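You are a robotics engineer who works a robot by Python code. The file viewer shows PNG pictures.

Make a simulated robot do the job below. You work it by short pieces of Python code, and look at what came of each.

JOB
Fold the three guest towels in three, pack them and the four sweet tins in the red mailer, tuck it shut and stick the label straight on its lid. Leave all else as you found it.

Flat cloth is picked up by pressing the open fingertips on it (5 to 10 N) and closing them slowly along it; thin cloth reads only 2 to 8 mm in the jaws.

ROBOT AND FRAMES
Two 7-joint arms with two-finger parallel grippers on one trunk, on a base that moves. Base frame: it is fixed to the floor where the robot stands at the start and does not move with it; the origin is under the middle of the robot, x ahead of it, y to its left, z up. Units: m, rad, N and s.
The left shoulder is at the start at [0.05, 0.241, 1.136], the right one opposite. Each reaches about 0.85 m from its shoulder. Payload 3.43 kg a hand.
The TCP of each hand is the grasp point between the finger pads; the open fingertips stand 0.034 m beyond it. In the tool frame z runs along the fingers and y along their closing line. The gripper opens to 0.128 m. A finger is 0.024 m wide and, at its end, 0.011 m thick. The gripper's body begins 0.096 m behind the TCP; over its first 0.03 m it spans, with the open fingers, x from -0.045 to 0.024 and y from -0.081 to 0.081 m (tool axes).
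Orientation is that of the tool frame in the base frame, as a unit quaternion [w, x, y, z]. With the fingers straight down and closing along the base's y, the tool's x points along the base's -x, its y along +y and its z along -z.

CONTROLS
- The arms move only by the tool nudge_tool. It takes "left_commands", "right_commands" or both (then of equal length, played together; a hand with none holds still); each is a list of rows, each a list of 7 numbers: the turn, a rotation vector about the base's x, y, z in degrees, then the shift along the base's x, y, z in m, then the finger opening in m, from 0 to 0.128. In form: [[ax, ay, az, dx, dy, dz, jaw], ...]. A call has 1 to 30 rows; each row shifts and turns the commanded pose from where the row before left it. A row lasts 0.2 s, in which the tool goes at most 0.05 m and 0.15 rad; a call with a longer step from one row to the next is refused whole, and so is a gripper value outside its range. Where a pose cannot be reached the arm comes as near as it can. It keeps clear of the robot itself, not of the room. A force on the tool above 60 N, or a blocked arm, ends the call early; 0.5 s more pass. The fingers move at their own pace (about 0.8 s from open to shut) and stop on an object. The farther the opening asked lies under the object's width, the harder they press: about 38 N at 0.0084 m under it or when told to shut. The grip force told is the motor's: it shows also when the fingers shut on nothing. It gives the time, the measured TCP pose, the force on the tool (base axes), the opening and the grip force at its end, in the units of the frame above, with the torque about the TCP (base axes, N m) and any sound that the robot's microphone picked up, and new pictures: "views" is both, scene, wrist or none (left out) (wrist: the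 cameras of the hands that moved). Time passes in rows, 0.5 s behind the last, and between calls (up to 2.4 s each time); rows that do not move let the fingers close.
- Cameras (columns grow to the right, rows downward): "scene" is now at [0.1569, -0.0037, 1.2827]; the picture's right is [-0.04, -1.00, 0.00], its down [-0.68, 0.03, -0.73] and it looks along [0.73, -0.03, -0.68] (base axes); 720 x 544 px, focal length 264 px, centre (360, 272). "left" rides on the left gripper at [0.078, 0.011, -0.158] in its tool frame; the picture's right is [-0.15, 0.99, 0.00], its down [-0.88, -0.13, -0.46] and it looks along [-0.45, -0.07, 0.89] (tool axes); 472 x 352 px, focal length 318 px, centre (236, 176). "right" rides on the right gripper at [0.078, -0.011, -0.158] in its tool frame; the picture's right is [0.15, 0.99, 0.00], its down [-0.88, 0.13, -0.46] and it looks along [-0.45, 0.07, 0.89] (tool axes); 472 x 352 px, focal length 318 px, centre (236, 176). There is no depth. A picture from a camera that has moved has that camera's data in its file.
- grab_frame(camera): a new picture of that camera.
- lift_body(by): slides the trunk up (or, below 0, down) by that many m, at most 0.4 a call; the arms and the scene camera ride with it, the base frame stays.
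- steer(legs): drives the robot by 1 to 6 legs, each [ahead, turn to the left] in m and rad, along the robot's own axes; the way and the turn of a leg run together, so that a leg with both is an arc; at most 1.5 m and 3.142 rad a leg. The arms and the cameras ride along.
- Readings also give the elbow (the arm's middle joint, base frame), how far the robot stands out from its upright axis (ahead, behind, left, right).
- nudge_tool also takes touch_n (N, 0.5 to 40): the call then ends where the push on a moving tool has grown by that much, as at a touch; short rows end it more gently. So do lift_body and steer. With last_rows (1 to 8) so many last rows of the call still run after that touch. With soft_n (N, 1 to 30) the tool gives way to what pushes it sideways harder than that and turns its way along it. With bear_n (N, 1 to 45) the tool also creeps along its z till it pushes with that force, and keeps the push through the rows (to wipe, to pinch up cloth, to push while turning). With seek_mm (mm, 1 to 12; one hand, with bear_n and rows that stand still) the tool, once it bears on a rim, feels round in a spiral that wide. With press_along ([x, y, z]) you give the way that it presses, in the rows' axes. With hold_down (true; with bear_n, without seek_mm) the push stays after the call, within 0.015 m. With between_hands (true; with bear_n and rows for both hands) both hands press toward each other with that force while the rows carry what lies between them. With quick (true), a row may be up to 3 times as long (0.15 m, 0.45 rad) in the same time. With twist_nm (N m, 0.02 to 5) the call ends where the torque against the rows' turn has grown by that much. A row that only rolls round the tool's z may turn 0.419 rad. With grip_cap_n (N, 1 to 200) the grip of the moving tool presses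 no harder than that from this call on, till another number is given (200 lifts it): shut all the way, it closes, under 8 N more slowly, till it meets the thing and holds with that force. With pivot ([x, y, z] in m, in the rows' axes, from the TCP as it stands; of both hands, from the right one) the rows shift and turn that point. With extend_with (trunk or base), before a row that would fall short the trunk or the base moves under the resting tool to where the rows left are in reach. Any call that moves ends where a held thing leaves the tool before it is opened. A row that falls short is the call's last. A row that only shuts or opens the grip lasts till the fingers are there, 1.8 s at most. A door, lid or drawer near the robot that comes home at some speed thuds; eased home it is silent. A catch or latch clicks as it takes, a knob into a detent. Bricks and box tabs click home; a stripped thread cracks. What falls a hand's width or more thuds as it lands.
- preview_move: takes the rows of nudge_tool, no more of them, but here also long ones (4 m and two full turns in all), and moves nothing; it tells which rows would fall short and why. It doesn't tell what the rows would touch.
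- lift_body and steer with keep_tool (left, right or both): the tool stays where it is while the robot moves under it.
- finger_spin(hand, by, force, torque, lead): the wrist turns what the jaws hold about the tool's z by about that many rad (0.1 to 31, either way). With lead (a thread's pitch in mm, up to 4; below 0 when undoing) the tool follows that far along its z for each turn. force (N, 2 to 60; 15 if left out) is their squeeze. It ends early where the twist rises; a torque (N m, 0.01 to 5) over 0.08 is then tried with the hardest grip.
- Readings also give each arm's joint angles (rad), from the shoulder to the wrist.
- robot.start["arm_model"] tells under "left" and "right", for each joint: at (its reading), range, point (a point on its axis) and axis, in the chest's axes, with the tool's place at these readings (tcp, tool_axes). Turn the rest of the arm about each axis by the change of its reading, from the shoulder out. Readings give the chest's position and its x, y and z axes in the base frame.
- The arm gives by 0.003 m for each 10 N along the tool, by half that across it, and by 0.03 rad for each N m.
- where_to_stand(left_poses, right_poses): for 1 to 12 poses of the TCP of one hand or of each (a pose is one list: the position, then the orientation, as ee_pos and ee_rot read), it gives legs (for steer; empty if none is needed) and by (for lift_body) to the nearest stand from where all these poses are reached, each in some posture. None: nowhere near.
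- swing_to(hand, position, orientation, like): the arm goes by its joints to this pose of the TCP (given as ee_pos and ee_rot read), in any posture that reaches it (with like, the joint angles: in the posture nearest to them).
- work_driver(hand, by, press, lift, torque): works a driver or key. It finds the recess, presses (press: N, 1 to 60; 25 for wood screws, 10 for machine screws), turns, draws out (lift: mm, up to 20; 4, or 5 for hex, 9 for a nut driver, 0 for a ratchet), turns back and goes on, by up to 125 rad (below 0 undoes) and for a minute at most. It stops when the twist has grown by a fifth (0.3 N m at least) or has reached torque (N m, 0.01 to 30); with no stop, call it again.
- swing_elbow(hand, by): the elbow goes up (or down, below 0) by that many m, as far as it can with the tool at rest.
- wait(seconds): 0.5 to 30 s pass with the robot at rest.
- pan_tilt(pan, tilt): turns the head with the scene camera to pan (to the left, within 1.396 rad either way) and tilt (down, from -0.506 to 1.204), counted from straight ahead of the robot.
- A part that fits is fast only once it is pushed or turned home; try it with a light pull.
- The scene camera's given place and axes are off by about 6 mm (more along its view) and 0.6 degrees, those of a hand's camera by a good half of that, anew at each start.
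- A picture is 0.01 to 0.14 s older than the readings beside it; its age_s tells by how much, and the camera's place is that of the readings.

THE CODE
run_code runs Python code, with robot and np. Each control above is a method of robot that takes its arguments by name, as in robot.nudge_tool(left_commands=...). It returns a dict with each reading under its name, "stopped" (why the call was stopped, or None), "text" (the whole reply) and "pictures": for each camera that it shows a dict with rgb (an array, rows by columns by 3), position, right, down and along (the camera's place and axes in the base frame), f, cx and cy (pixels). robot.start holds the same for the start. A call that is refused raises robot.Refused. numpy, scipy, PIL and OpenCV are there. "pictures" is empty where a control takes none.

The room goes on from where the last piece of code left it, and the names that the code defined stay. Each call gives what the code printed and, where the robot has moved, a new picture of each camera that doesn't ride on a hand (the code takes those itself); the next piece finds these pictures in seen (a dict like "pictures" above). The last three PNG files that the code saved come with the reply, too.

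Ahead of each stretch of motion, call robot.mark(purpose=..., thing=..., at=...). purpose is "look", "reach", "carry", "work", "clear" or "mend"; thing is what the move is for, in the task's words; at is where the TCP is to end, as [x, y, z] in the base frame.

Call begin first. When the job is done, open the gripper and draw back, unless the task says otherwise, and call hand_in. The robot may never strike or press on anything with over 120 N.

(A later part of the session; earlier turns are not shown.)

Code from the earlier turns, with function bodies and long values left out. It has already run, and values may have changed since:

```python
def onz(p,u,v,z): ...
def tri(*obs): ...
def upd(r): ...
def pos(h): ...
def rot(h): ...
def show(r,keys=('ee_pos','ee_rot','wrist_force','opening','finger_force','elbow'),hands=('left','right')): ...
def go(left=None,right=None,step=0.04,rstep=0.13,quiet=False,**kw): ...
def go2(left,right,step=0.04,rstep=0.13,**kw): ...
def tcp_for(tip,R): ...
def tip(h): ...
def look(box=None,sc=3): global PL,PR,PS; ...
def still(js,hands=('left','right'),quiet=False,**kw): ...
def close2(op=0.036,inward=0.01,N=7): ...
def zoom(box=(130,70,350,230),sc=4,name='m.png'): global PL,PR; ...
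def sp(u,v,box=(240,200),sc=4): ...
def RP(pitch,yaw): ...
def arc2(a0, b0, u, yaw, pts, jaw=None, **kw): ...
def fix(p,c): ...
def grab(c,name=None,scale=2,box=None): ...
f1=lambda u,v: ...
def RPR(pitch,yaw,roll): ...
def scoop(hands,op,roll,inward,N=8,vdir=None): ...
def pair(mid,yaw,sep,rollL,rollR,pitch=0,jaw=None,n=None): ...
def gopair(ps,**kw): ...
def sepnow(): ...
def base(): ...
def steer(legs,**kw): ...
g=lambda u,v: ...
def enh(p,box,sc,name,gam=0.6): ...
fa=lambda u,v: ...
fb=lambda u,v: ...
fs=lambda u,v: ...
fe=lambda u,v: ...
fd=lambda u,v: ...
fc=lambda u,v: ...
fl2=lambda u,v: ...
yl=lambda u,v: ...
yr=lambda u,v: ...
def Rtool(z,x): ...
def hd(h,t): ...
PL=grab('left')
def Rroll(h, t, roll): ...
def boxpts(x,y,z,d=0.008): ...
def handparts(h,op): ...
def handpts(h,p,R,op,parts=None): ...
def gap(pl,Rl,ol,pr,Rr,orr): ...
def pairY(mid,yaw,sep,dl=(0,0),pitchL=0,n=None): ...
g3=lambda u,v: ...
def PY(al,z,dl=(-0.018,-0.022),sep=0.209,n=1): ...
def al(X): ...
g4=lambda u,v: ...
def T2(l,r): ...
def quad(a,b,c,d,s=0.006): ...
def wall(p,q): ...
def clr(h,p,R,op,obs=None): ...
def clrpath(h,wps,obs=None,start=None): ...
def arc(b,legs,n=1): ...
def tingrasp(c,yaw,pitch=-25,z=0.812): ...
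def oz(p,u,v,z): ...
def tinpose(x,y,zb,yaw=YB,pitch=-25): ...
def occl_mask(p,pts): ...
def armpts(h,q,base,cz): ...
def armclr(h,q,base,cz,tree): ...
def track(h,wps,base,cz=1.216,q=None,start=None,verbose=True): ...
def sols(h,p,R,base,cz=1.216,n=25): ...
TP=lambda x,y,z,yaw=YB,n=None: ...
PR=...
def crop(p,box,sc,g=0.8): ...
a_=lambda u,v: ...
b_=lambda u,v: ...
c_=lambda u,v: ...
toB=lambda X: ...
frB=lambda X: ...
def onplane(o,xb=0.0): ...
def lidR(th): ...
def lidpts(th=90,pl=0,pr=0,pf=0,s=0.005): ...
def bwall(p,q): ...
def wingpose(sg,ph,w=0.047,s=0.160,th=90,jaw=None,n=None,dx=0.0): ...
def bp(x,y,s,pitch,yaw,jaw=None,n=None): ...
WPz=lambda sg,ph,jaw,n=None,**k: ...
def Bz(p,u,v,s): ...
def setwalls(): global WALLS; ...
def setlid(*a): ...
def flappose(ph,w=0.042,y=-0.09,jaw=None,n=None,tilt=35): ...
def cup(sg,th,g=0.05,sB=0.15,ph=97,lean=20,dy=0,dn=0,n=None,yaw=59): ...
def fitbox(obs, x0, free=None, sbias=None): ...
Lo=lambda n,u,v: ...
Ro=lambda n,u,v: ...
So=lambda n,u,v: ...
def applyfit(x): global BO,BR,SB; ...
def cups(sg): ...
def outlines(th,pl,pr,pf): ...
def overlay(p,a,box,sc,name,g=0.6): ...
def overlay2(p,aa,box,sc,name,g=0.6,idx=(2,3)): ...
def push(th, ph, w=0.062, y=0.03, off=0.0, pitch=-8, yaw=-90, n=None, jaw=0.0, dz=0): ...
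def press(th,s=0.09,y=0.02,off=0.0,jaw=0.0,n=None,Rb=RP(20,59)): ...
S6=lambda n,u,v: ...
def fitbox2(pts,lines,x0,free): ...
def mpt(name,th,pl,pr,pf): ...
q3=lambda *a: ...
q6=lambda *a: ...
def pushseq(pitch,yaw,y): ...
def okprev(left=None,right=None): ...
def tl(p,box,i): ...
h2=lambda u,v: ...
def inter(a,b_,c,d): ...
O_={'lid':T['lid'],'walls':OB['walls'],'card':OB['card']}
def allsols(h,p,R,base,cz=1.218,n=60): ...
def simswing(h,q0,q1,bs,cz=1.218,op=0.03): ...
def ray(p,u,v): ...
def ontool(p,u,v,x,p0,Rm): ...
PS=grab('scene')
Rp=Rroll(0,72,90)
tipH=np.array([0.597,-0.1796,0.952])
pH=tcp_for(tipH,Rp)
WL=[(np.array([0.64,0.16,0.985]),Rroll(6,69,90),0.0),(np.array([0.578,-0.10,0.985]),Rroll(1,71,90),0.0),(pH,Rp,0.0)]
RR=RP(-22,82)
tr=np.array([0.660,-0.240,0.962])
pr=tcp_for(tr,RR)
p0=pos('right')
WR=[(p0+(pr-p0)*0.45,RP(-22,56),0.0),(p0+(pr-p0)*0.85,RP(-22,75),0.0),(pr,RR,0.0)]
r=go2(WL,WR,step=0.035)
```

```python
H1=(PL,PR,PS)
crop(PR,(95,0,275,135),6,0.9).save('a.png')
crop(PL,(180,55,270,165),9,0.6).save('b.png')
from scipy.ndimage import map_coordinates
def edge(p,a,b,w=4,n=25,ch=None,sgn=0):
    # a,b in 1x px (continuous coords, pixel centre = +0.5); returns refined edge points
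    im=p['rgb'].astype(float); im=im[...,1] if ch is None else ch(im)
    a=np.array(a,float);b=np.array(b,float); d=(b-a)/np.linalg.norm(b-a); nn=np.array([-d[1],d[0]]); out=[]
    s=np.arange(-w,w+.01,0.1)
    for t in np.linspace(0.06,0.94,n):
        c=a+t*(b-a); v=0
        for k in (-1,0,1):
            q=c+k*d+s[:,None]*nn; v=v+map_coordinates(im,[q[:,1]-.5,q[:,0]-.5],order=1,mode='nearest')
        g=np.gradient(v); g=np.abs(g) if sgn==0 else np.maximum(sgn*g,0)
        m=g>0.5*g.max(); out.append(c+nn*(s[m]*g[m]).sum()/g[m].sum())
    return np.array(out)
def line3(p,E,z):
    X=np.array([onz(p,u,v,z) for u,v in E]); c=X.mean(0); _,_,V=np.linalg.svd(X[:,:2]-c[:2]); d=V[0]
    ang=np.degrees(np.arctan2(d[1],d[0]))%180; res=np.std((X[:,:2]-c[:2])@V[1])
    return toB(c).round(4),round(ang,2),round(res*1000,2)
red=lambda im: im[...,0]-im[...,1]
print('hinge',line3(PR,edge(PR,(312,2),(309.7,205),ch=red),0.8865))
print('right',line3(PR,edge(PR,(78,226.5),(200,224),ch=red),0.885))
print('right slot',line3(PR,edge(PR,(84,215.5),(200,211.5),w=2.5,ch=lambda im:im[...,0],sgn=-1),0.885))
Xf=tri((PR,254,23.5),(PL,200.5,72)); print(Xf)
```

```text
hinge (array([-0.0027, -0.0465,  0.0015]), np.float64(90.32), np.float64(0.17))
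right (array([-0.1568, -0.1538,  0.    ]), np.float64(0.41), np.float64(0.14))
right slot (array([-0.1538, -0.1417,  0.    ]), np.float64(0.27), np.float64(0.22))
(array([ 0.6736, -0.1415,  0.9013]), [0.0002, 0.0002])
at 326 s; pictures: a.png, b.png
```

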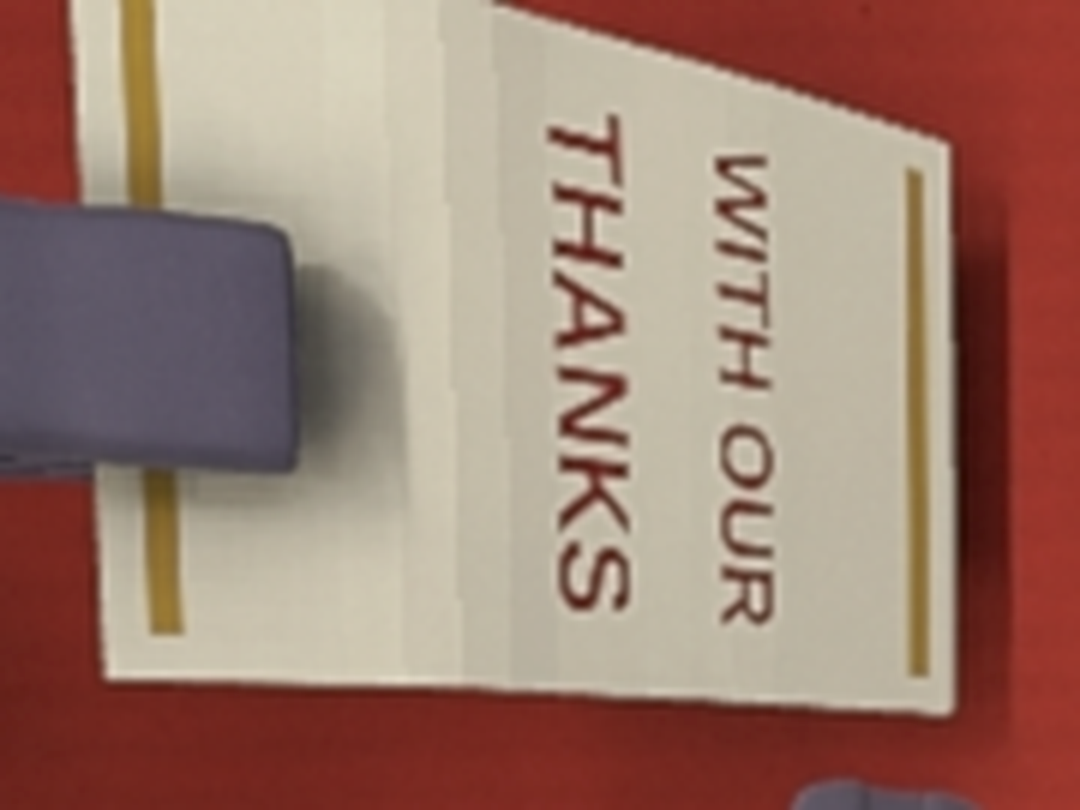

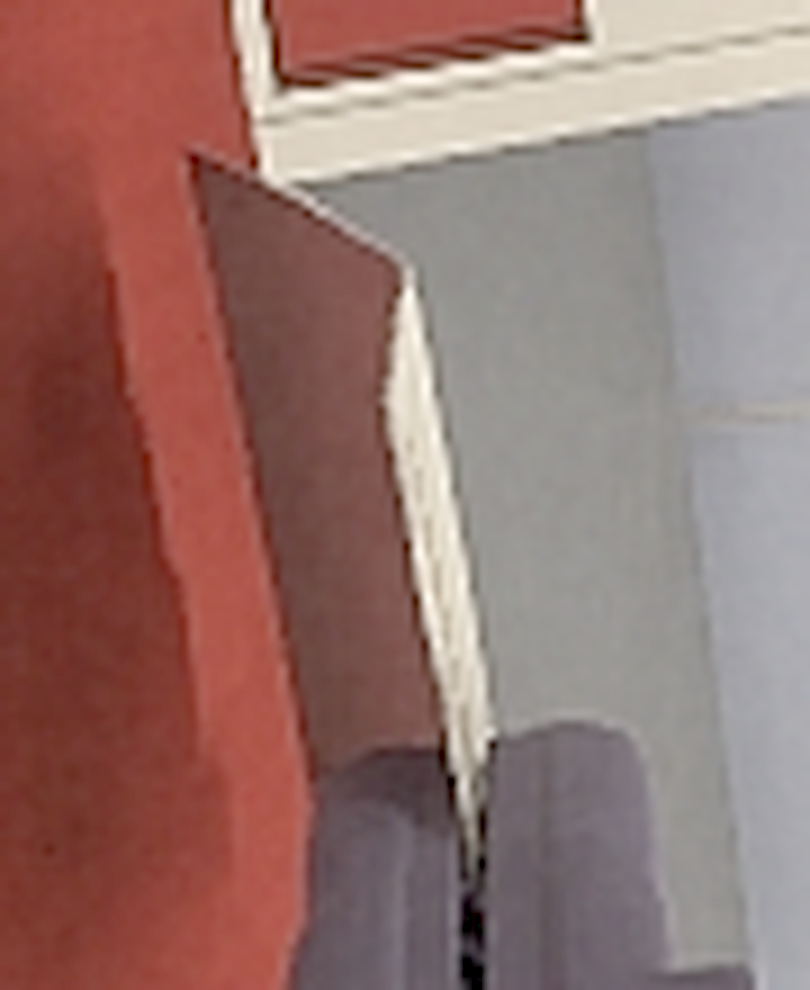

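```python
print('far',line3(PR,edge(PR,(95+950/6,146/6),(95+954/6,715/6),w=3),0.9013))
print('near',line3(PR,np.vstack([edge(PR,(95+72/6,2),(95+80/6,31),w=3,n=10),edge(PR,(95+96/6,82),(95+104/6,112),w=3,n=10)]),0.9578))
fl=onz(PR,95+950/6,145/6,0.9013); fr=onz(PR,95+955/6,716/6,0.9013); nr=onz(PR,95+104/6,680/6,0.9578); br=onz(PR,95+465/6,688/6,0.947)
tp_=onz(PR,95+298/6,350/6,0.9625)
for n,x in dict(fl=fl,fr=fr,nr=nr,br=br,tip=tp_).items(): print(n,x.round(4),toB(x).round(4))
print(np.linalg.norm(fl-fr),np.linalg.norm(fr-br),np.linalg.norm(br-nr),np.degrees(np.arctan2(fr[1]-nr[1],fr[0]-nr[0])))
print(tip('left'))
print('front',line3(PR,edge(PR,(68.5,85),(77.5,212),w=2.5,ch=lambda im:im[...,0],sgn=0),0.885))
Rm=rot('left'); p0=pos('left')
for nm,(a,b) in [('far corner',(190,153)),('bend',(410,268)),('near',(386,400))]:
    x=ontool(PL,180+a/9,55+b/9,0.038,p0,Rm); print(nm,x.round(4),(Rm.apply(x)+p0).round(4))
```

```text
far (array([-0.0549, -0.0221,  0.0163]), np.float64(90.63), np.float64(0.17))
near (array([-0.1524, -0.0263,  0.0728]), np.float64(90.36), np.float64(0.1))
fl [ 0.6731 -0.1418  0.9013] [-0.0552  0.0158  0.0163]
fr [ 0.6737 -0.2182  0.9013] [-0.0547 -0.0607  0.0163]
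nr [ 0.5761 -0.2188  0.9578] [-0.1523 -0.0613  0.0728]
br [ 0.6128 -0.2187  0.947 ] [-0.1156 -0.0611  0.062 ]
tip [ 0.5988 -0.1856  0.9625] [-0.1296 -0.028   0.0775]
0.07643984492740499 0.076123220636064 0.03825457881409451 0.37205264401256255
[ 0.5972 -0.1797  0.952 ]
front (array([-0.2115, -0.0843,  0.    ]), np.float64(90.75), np.float64(0.19))
far corner [ 0.038  -0.0236  0.1196] [ 0.6711 -0.1414  0.903 ]
bend [ 0.038  -0.0007  0.049 ] [ 0.6111 -0.1417  0.9467]
near [ 0.038  -0.0009  0.0106] [ 0.5744 -0.1419  0.9584]
at 326 s; pictures: none, as the robot has not moved
```

```python
F=np.array([0.6788,-0.1794,0.8858])
def lp(phi,th,up=0):
    Hh=F+0.076*np.array([-np.cos(np.radians(phi)),0,np.sin(np.radians(phi))])+[0,0,up]
    R=Rroll(-0.2,90-th,90); return (Hh-0.0492*R.as_matrix()[:,2],R,0.0)
WL=[lp(36.4,18,0.003),lp(34,19),lp(26,22.5),lp(18,26),lp(10,29.5),lp(2.5,33)]
for w in WL: print(w[0].round(4))
print(clrpath('left',WL,O_), gap(WL[-1][0],WL[-1][1],0,pos('right'),rot('right'),0), gap(WL[-1][0],WL[-1][1],0.008,tcp_for([0.655,-0.18,0.886],RR),RR,0))
assert okprev(left=WL)
robot.mark(purpose="carry",thing="label",at=[float(x) for x in WL[-1][0]])
r=go(left=WL,touch_n=7)
look((265,150,435,285),6)
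```

```text
[ 0.5708 -0.1792  0.9491]
[ 0.5693 -0.1792  0.9443]
[ 0.565  -0.1792  0.9379]
[ 0.5623 -0.1792  0.9309]
[ 0.5611 -0.1793  0.9232]
[ 0.5616 -0.1793  0.9159]
{'lid': (0.004, 'f-'), 'walls': (0.031, 'f-'), 'card': (0.263, 'f+')} 0.08793320780680061 0.03506107882656444
every row is in reach
t 328.1 stopped: None
  left {'ee_pos': [0.5613, -0.1789, 0.9151], 'ee_rot': [0.34, 0.623, 0.619, 0.337], 'wrist_force': [1.1, 1.4, 2.8], 'opening': 0.0002, 'finger_force': 37.9, 'elbow': [0.387, 0.11, 1.13]}
  | left joints allow a turn about the tool's z of: [2.618, -3.665]
  | stops so far: 1
at 328 s; pictures: scene, l.png, r.png, s.png
```

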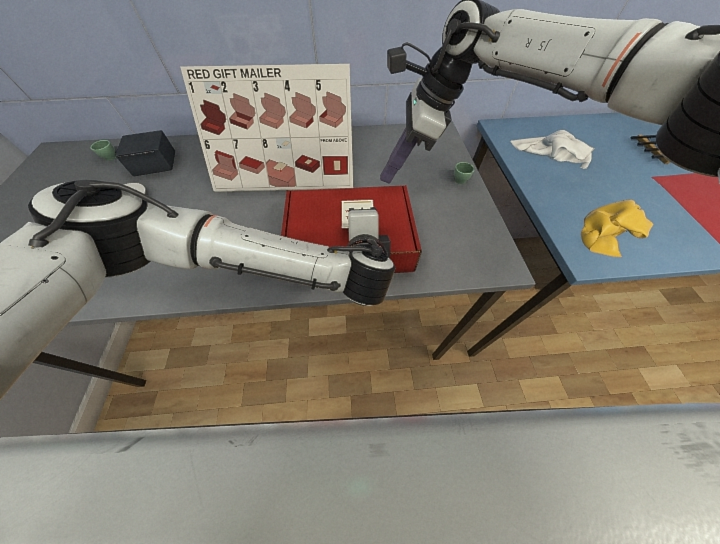

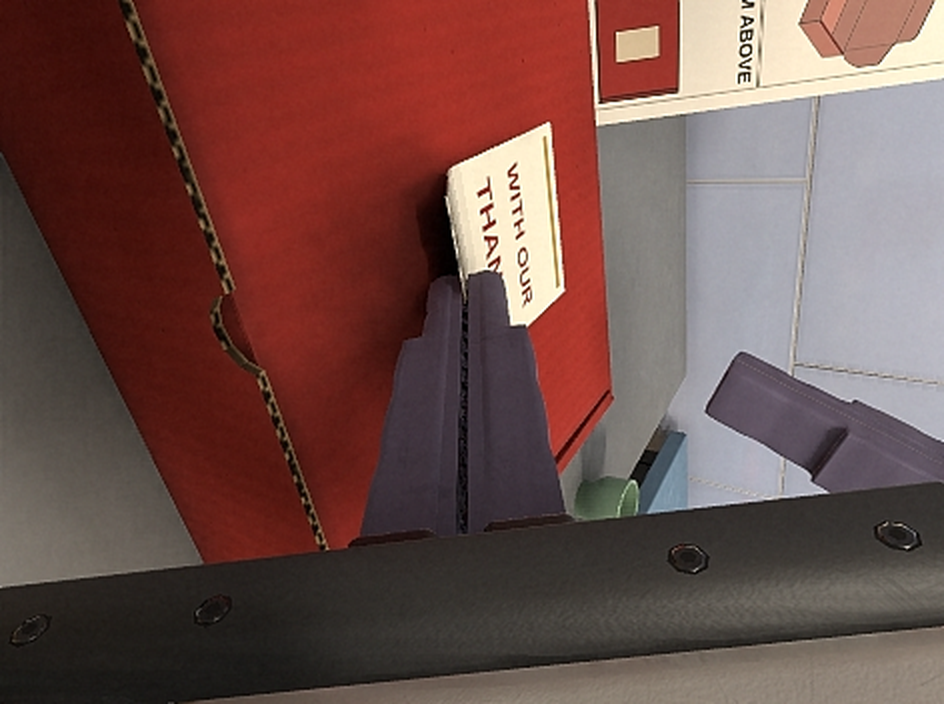

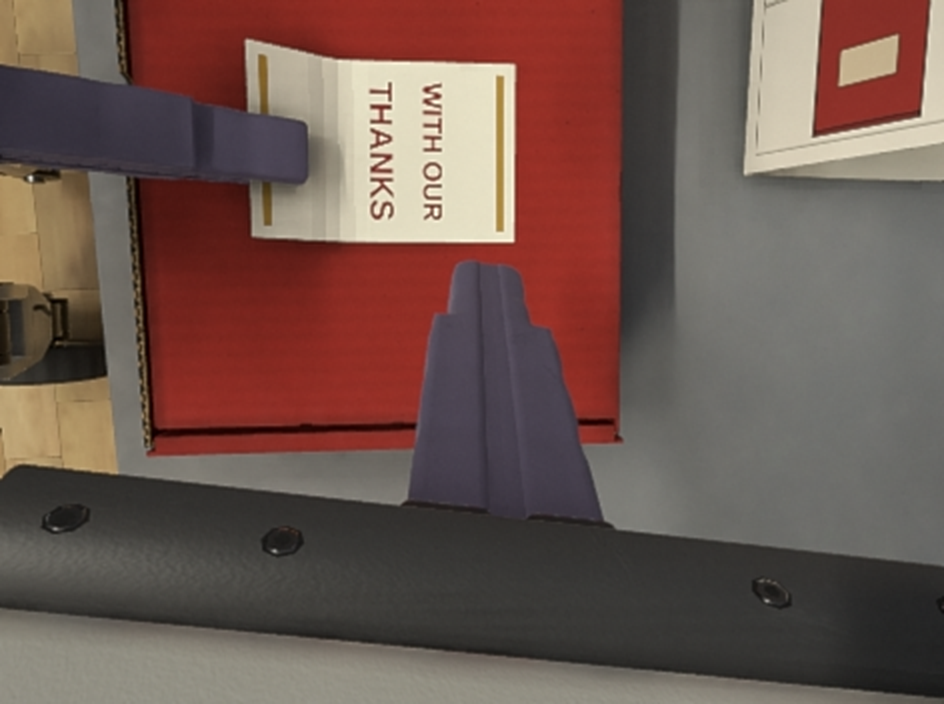

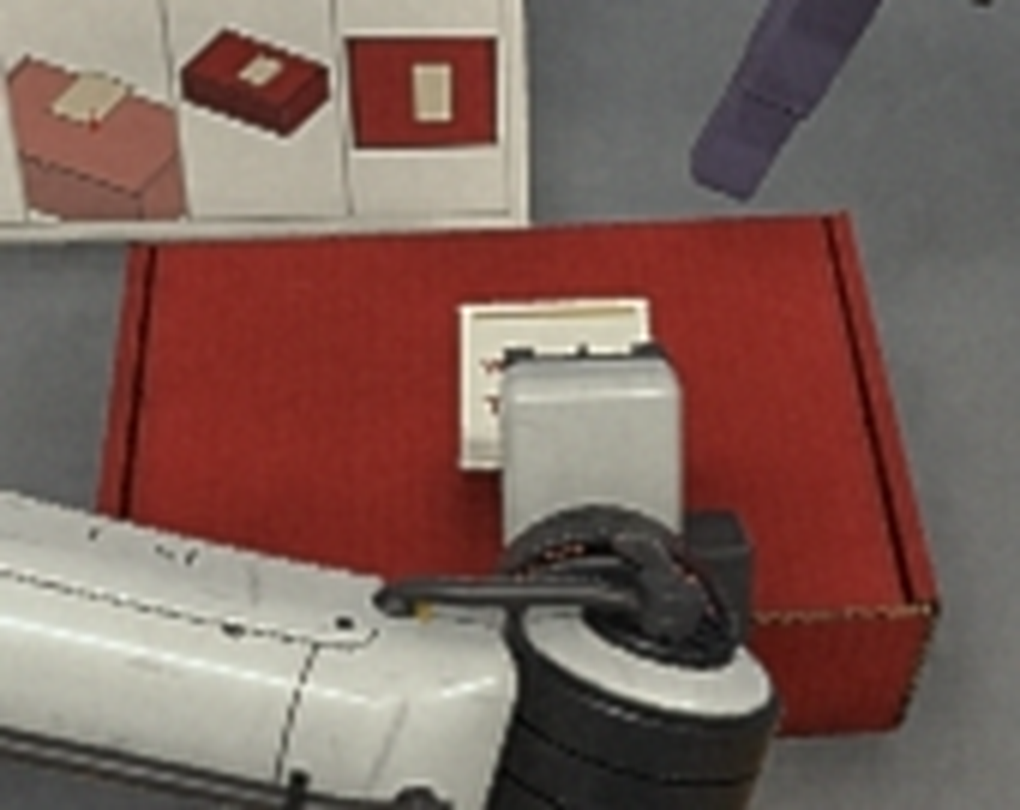

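```python
H2=(PL,PR,PS)
print('far',line3(PR,edge(PR,(257.5,33),(257,120),w=3),0.8862))
print('right',line3(PR,edge(PR,(172,121),(256,121),w=3),0.887))
print('left',line3(PR,edge(PR,(175,29.7),(256,32),w=3),0.887))
print('hinge',line3(PR,edge(PR,(312,2),(309.7,205),ch=red),0.8865))
print('boxright',line3(PR,edge(PR,(78,226.5),(200,224),ch=red),0.885))
print(tri((PR,257.5,32),(PL,275.5,61.5)),tri((PR,257,121),(PL,282.5,145)))
crop(PL,(200,50,300,170),8,0.8).save('b.png')
```

```text
far (array([-0.0499, -0.0227,  0.0012]), np.float64(89.73), np.float64(0.03))
right (array([-0.0882, -0.0611,  0.002 ]), np.float64(179.66), np.float64(0.07))
left (array([-0.0858,  0.0151,  0.002 ]), np.float64(179.4), np.float64(0.11))
hinge (array([-0.0027, -0.0465,  0.0015]), np.float64(90.29), np.float64(0.14))
boxright (array([-0.1568, -0.1539,  0.    ]), np.float64(0.43), np.float64(0.14))
(array([ 0.6788, -0.1421,  0.8853]), [0.0002, 0.0002]) (array([ 0.679 , -0.2171,  0.8844]), [0.0014, 0.0014])
at 328 s; pictures: b.png
```

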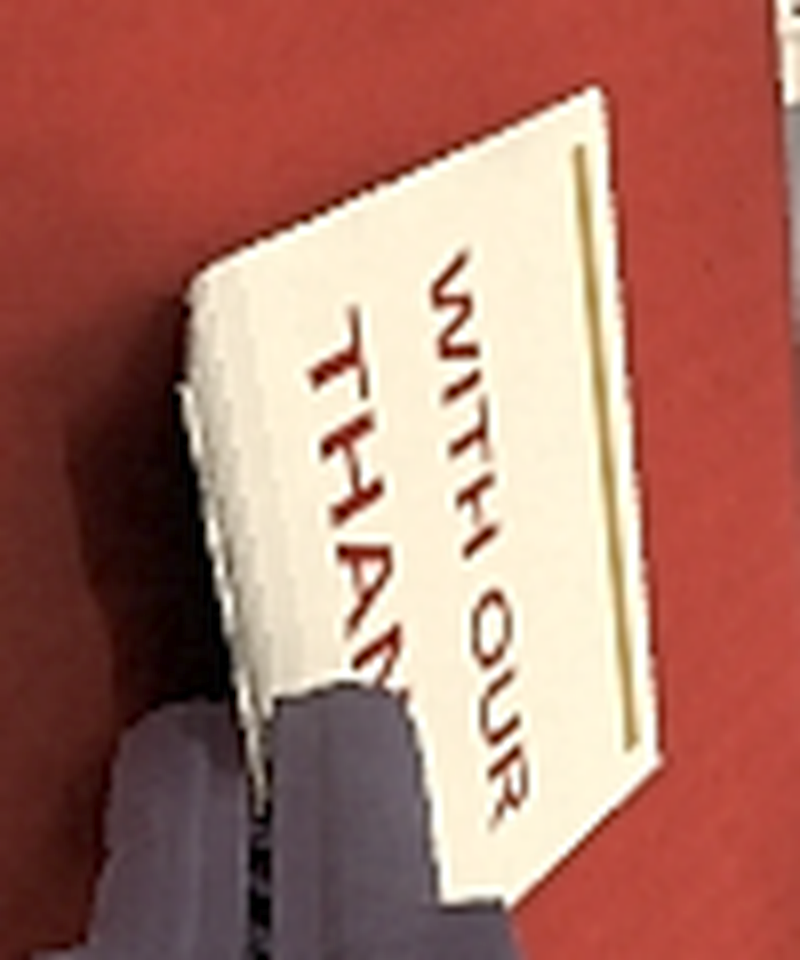

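```python
RQ=RP(-10,86)
tq=np.array([0.655,-0.180,0.8925]); pq=tcp_for(tq,RQ)
WR=[(tcp_for([0.656,-0.188,0.915],RP(-12,85)),RP(-12,85),0.0),(pq,RQ,0.0)]
g=gap(pos('left'),rot('left'),0.008,pq-[0,0,0.007],RQ,0); print(g)
assert g>0.02 and okprev(right=WR)
robot.mark(purpose="work",thing="label",at=[float(x) for x in pq-[0,0,0.005]])
r=go(right=WR,step=0.025)
r=still([0.0]*5,hands=('right',),bear_n=8,hold_down=True)
print(r['text'][:200]); print(tip('right'), r['left_wrist_force'])
look((265,150,435,285),6)
```

```text
0.03704596596885894
every row is in reach
t 329.6 stopped: None
  right {'ee_pos': [0.6542, -0.1859, 0.926], 'ee_rot': [-0.061, 0.727, 0.681, 0.064], 'wrist_force': [-1.1, -1.7, -0.3], 'opening': 0.0, 'finger_force': 29.3, 'elbow': [0.393, -0.372, 1.207]}
  | right joints allow a turn about the tool's z of: [4.014, -1.92]
  | stops so far: 1
t 330.7 stopped: None
  right {'ee_pos': [0.6541, -0.1844, 0.9204], 'wrist_force': [-1.9, -2.3, 8.1], 'opening': 0.0, 'finger_force': 29.2}
  | right joints allow a turn about the tool's z of: [4.014, -1.92]
  | stops so far: 1
t: 330.7
left_ee_pos: [0.5612, -0.1788, 0.914]
left_ee_rot: [0.338, 0.624, 0.619, 0.336]
left_wrist_force: [1.6, 0.7, -1.6]
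left_mean force: [1.23, 0.8, 0.91]
left_torque: [-0.02, 0.65, -0.5]
left_ope
[ 0.6544 -0.1784  0.8869] [1.6, 0.7, -1.6]
at 331 s; pictures: scene, l.png, r.png, s.png
```

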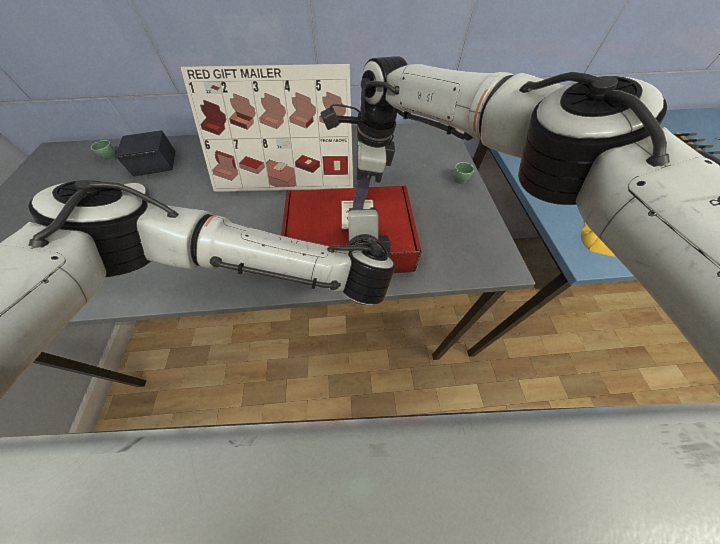

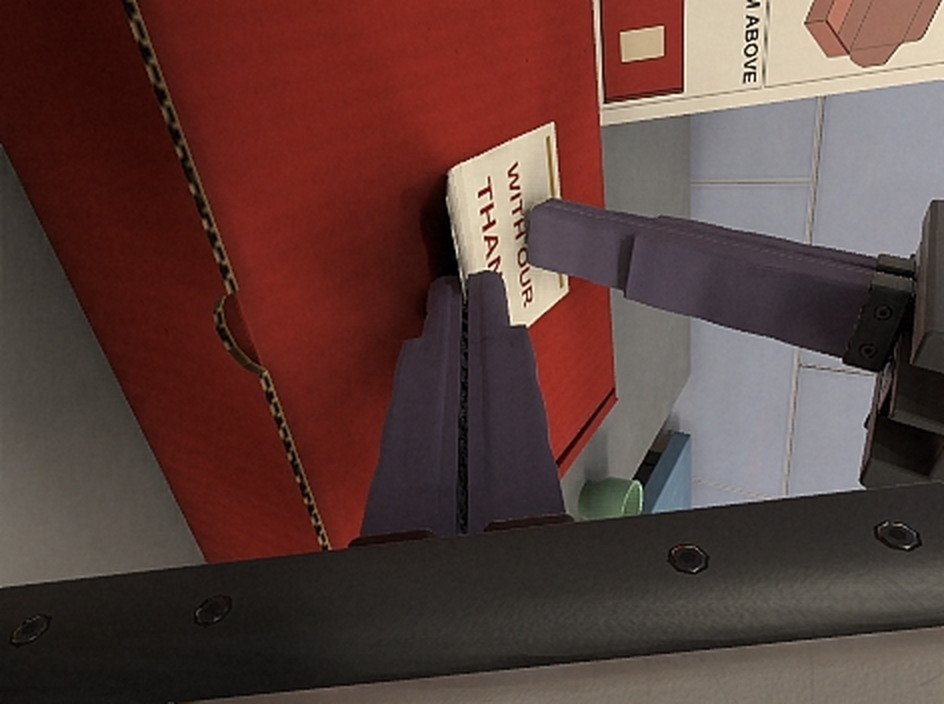

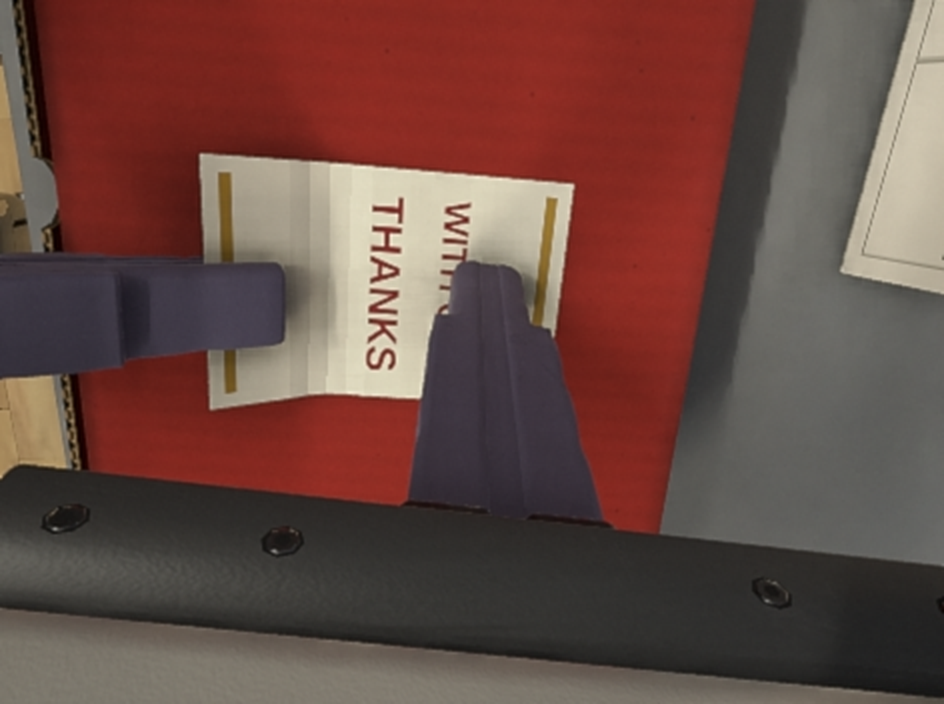

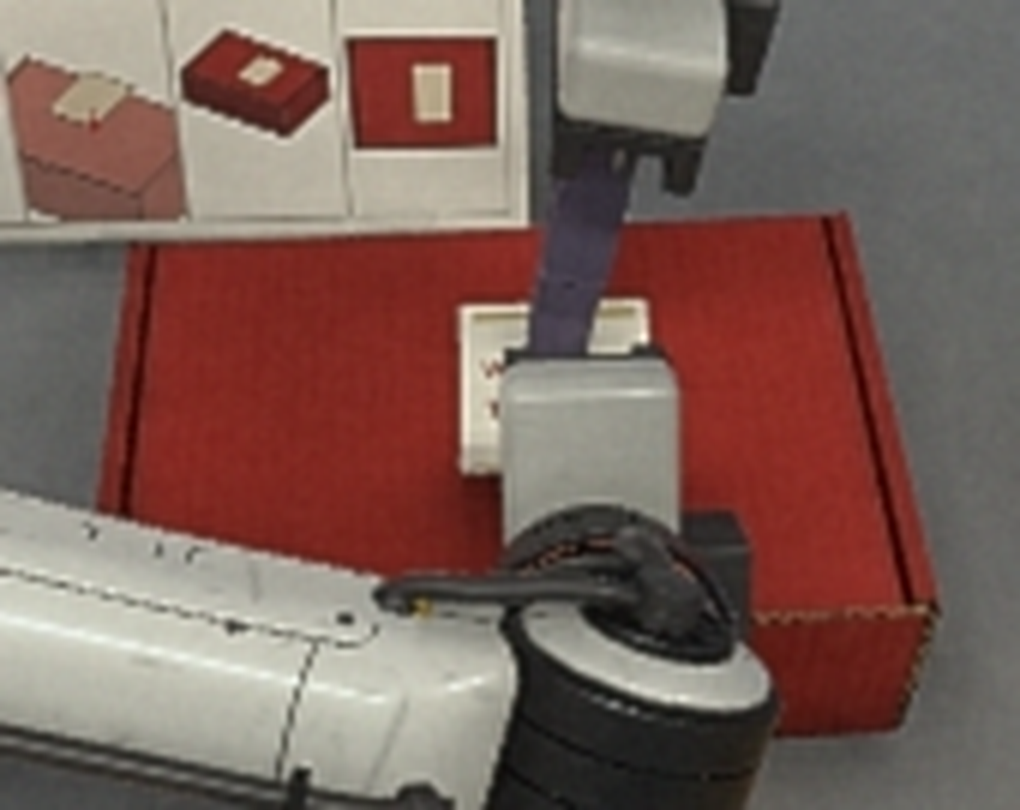

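```python
Rm=rot('left'); p0=pos('left'); M=Rm.as_matrix(); print(M[:,1])
pa=p0+0.003*M[:,1]; pb=pa-0.04*M[:,2]
WL=[(pa,Rm,0.008,1),(pa,Rm,0.008,2),(pb,Rm,0.008,3)]
assert okprev(left=WL)
robot.mark(purpose="clear",thing="label",at=[float(x) for x in pb])
r=go(left=WL)
print(r['right_wrist_force'],tip('right'))
look((265,150,435,285),6)
```

```text
[ 0.5456 -0.0049  0.8381]
every row is in reach
t 332.4 stopped: None
  left {'ee_pos': [0.5288, -0.1786, 0.94], 'ee_rot': [0.341, 0.622, 0.618, 0.338], 'wrist_force': [-0.2, 0.8, -1.2], 'opening': 0.0083, 'finger_force': 0.0, 'elbow': [0.389, 0.11, 1.135]}
  | left joints allow a turn about the tool's z of: [2.618, -3.665]
  | stops so far: 1
[-0.7, -1.2, 8.0] [ 0.6546 -0.1785  0.8868]
at 332 s; pictures: scene, l.png, r.png, s.png
```

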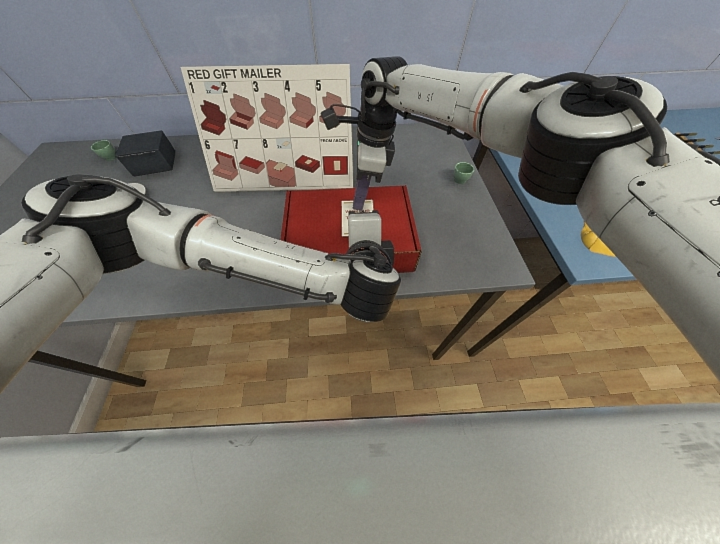

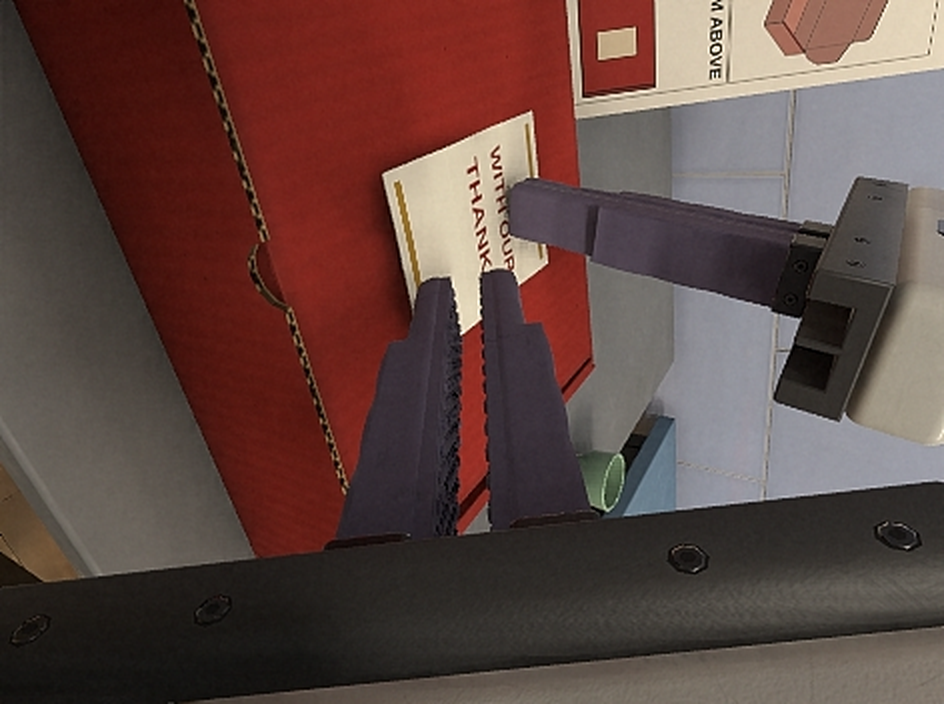

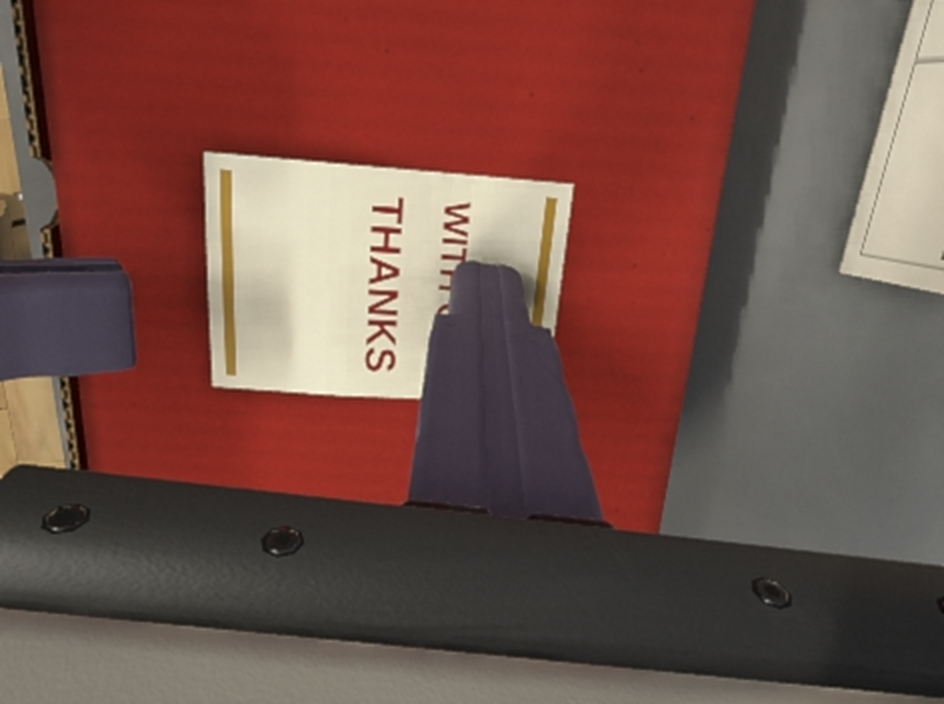

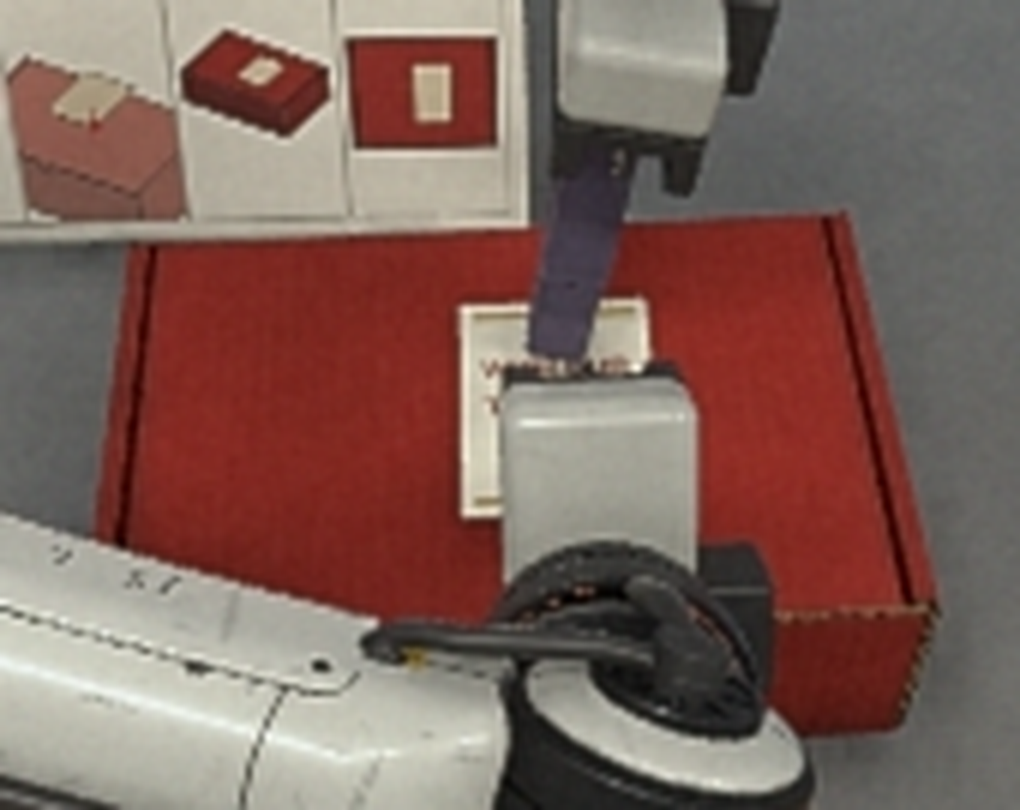

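```python
Rm=Rroll(0,56,90); M=Rm.as_matrix()
c0=np.array([0.584,-0.157,0.8875]); t_=c0+0.011*M[:,1]; p_=tcp_for(t_,Rm)
WL=[(p_+[-0.006,-0.004,0.010],Rm,0.0,2),(p_,Rm,0.0,2)]
print(gap(p_-[0,0.045,0.004],Rm,0,pos('right'),rot('right'),0))
assert okprev(left=WL+[(p_-[0,0.045,0.004],Rm,0.0)])
robot.mark(purpose="work",thing="label",at=[float(x) for x in p_-[0,0.045,0.004]])
r=go(left=WL,quiet=True)
rows=[[0,0,0,0,0,0,0.0]]*5+[[0,0,0,0,-0.0075,0,0.0]]*6+[[0,0,0,0,0,0,0.0]]*1
r=upd(robot.nudge_tool(left_commands=rows,bear_n=7,press_along=[0,0,-1],hold_down=True)); show(r)
print(tip('left')-0.011*rot('left').as_matrix()[:,1],tip('right'))
look((265,150,435,285),6)
```

```text
0.040668077053439895
every row is in reach
t 336.3 stopped: None
  left {'ee_pos': [0.5628, -0.1986, 0.9105], 'ee_rot': [0.329, 0.621, 0.625, 0.339], 'wrist_force': [-0.4, 8.7, 6.0], 'opening': 0.0, 'finger_force': 27.4, 'elbow': [0.386, 0.086, 1.123]}
  right {'ee_pos': [0.6547, -0.1847, 0.9203], 'ee_rot': [-0.059, 0.728, 0.68, 0.064], 'wrist_force': [-1.8, -2.4, 8.9], 'opening': 0.0, 'finger_force': 29.6, 'elbow': [0.393, -0.368, 1.202]}
  | left joints allow a turn about the tool's z of: [2.443, -3.665]
  | stops so far: 1
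[ 0.585  -0.1981  0.8825] [ 0.6551 -0.1788  0.8868]
at 336 s; pictures: scene, l.png, r.png, s.png
```

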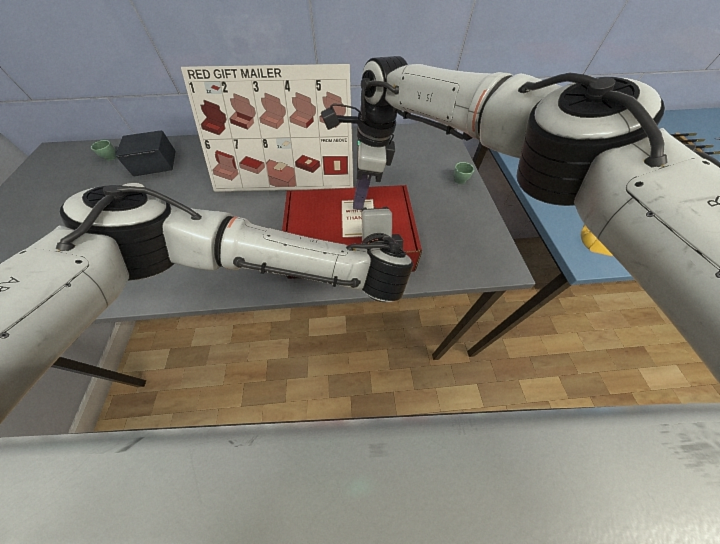

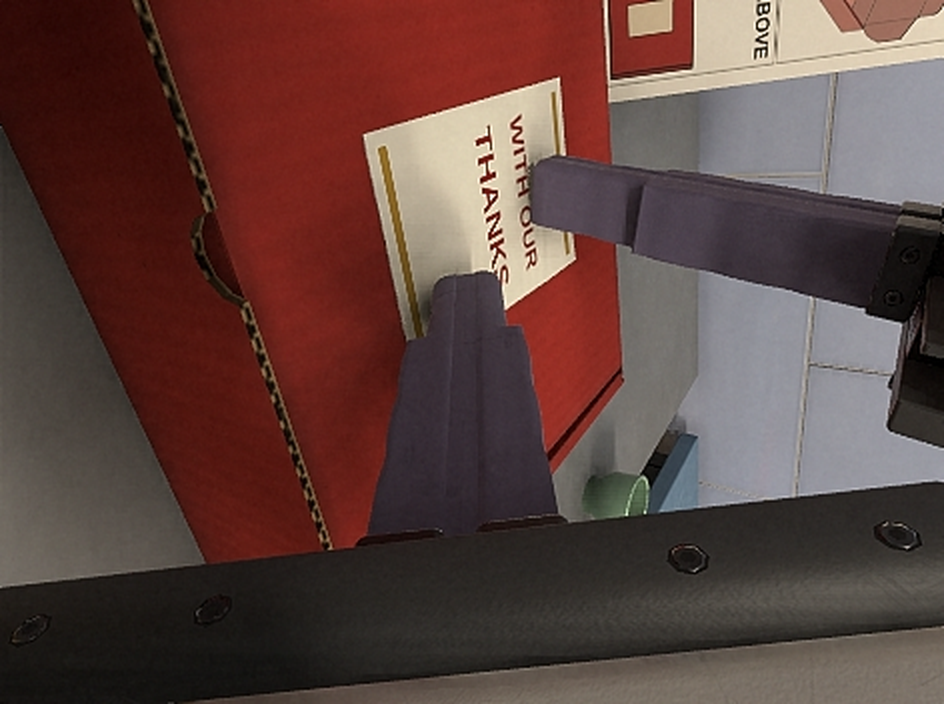

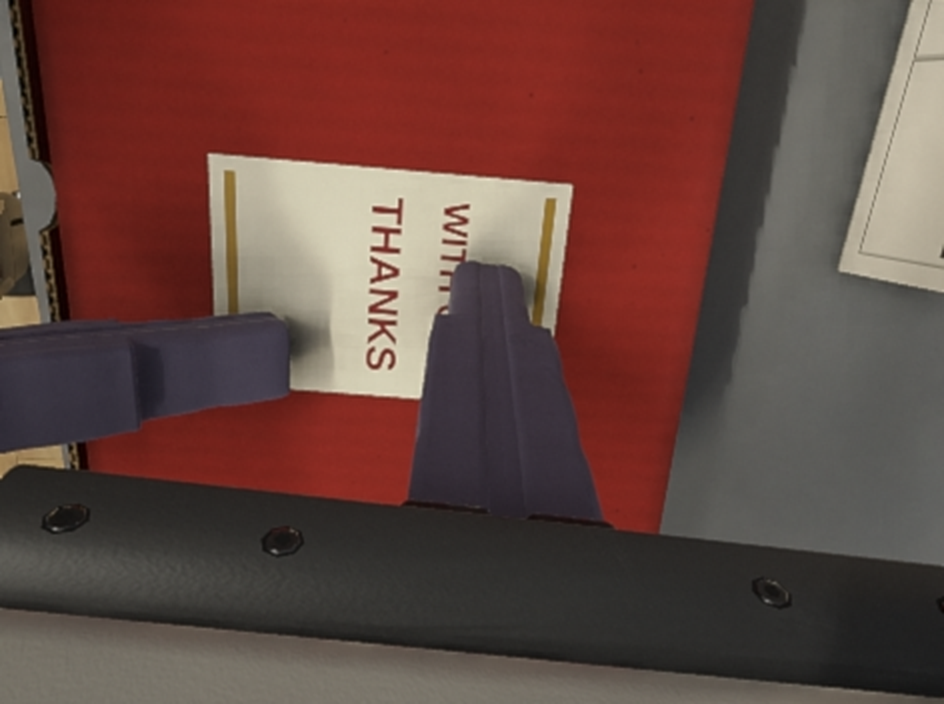

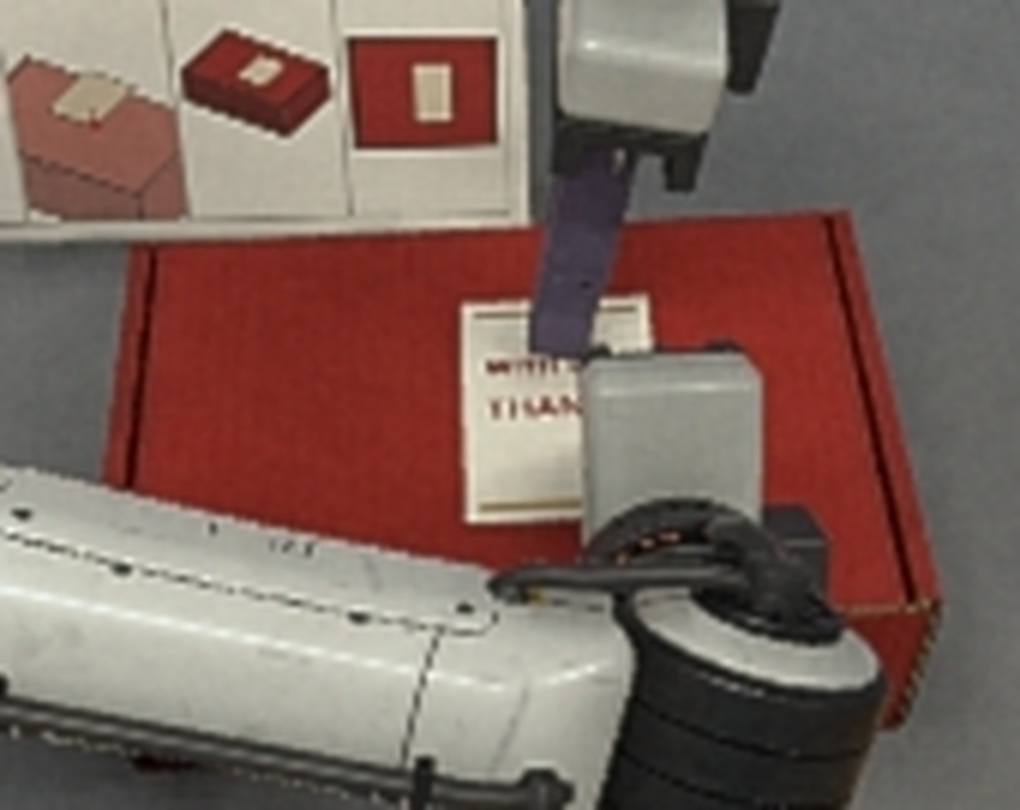

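```python
t0=tip('right'); Rr_=rot('right')
pts=[t0[:2],np.array([0.666,-0.156]),np.array([0.666,-0.202]),np.array([0.632,-0.202]),np.array([0.632,-0.156])]
for q in pts: print(round(gap(pos('left'),rot('left'),0,tcp_for([*q,0.886],Rr_),Rr_,0),3),end=' ')
rows=[]
for a,b in zip(pts[:-1],pts[1:]):
    n=int(np.ceil(np.linalg.norm(b-a)/0.0095)); d=(b-a)/n; rows+=[[0,0,0,float(d[0]),float(d[1]),0,0.0]]*n
print(len(rows)); print(robot.preview_move(right_commands=rows)['text'])
assert min(gap(pos('left'),rot('left'),0,tcp_for([*q,0.886],Rr_),Rr_,0) for q in pts)>0.015
robot.mark(purpose="work",thing="label",at=[float(x) for x in tcp_for([*pts[-1],0.886],Rr_)])
r=upd(robot.nudge_tool(right_commands=rows,bear_n=7,press_along=[0,0,-1])); show(r)
print(tip('left')-0.011*rot('left').as_matrix()[:,1],tip('right'))
look((265,150,435,285),6)
```

```text
0.04 0.052 0.051 0.023 0.025 17
every row is in reach
t 337.4 stopped: None
  left {'ee_pos': [0.5631, -0.2001, 0.9102], 'ee_rot': [0.331, 0.622, 0.624, 0.337], 'wrist_force': [0.6, 5.0, 5.8], 'opening': 0.0, 'finger_force': 26.9, 'elbow': [0.386, 0.086, 1.122]}
  right {'ee_pos': [0.6635, -0.165, 0.9205], 'ee_rot': [-0.055, 0.728, 0.68, 0.06], 'wrist_force': [-1.5, -5.5, 6.9], 'opening': 0.0, 'finger_force': 28.8, 'elbow': [0.38, -0.303, 1.186]}
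  | right hand out of reach, approached as far as the arm can: row 3 (row 3: the arm is stretched; short by 0.001 m and 0.0 rad)
  | right joints allow a turn about the tool's z of: [0.0, 0.0]
  | stops so far: 1
[ 0.5853 -0.1998  0.8822] [ 0.6639 -0.1595  0.887 ]
at 337 s; pictures: scene, l.png, r.png, s.png
```

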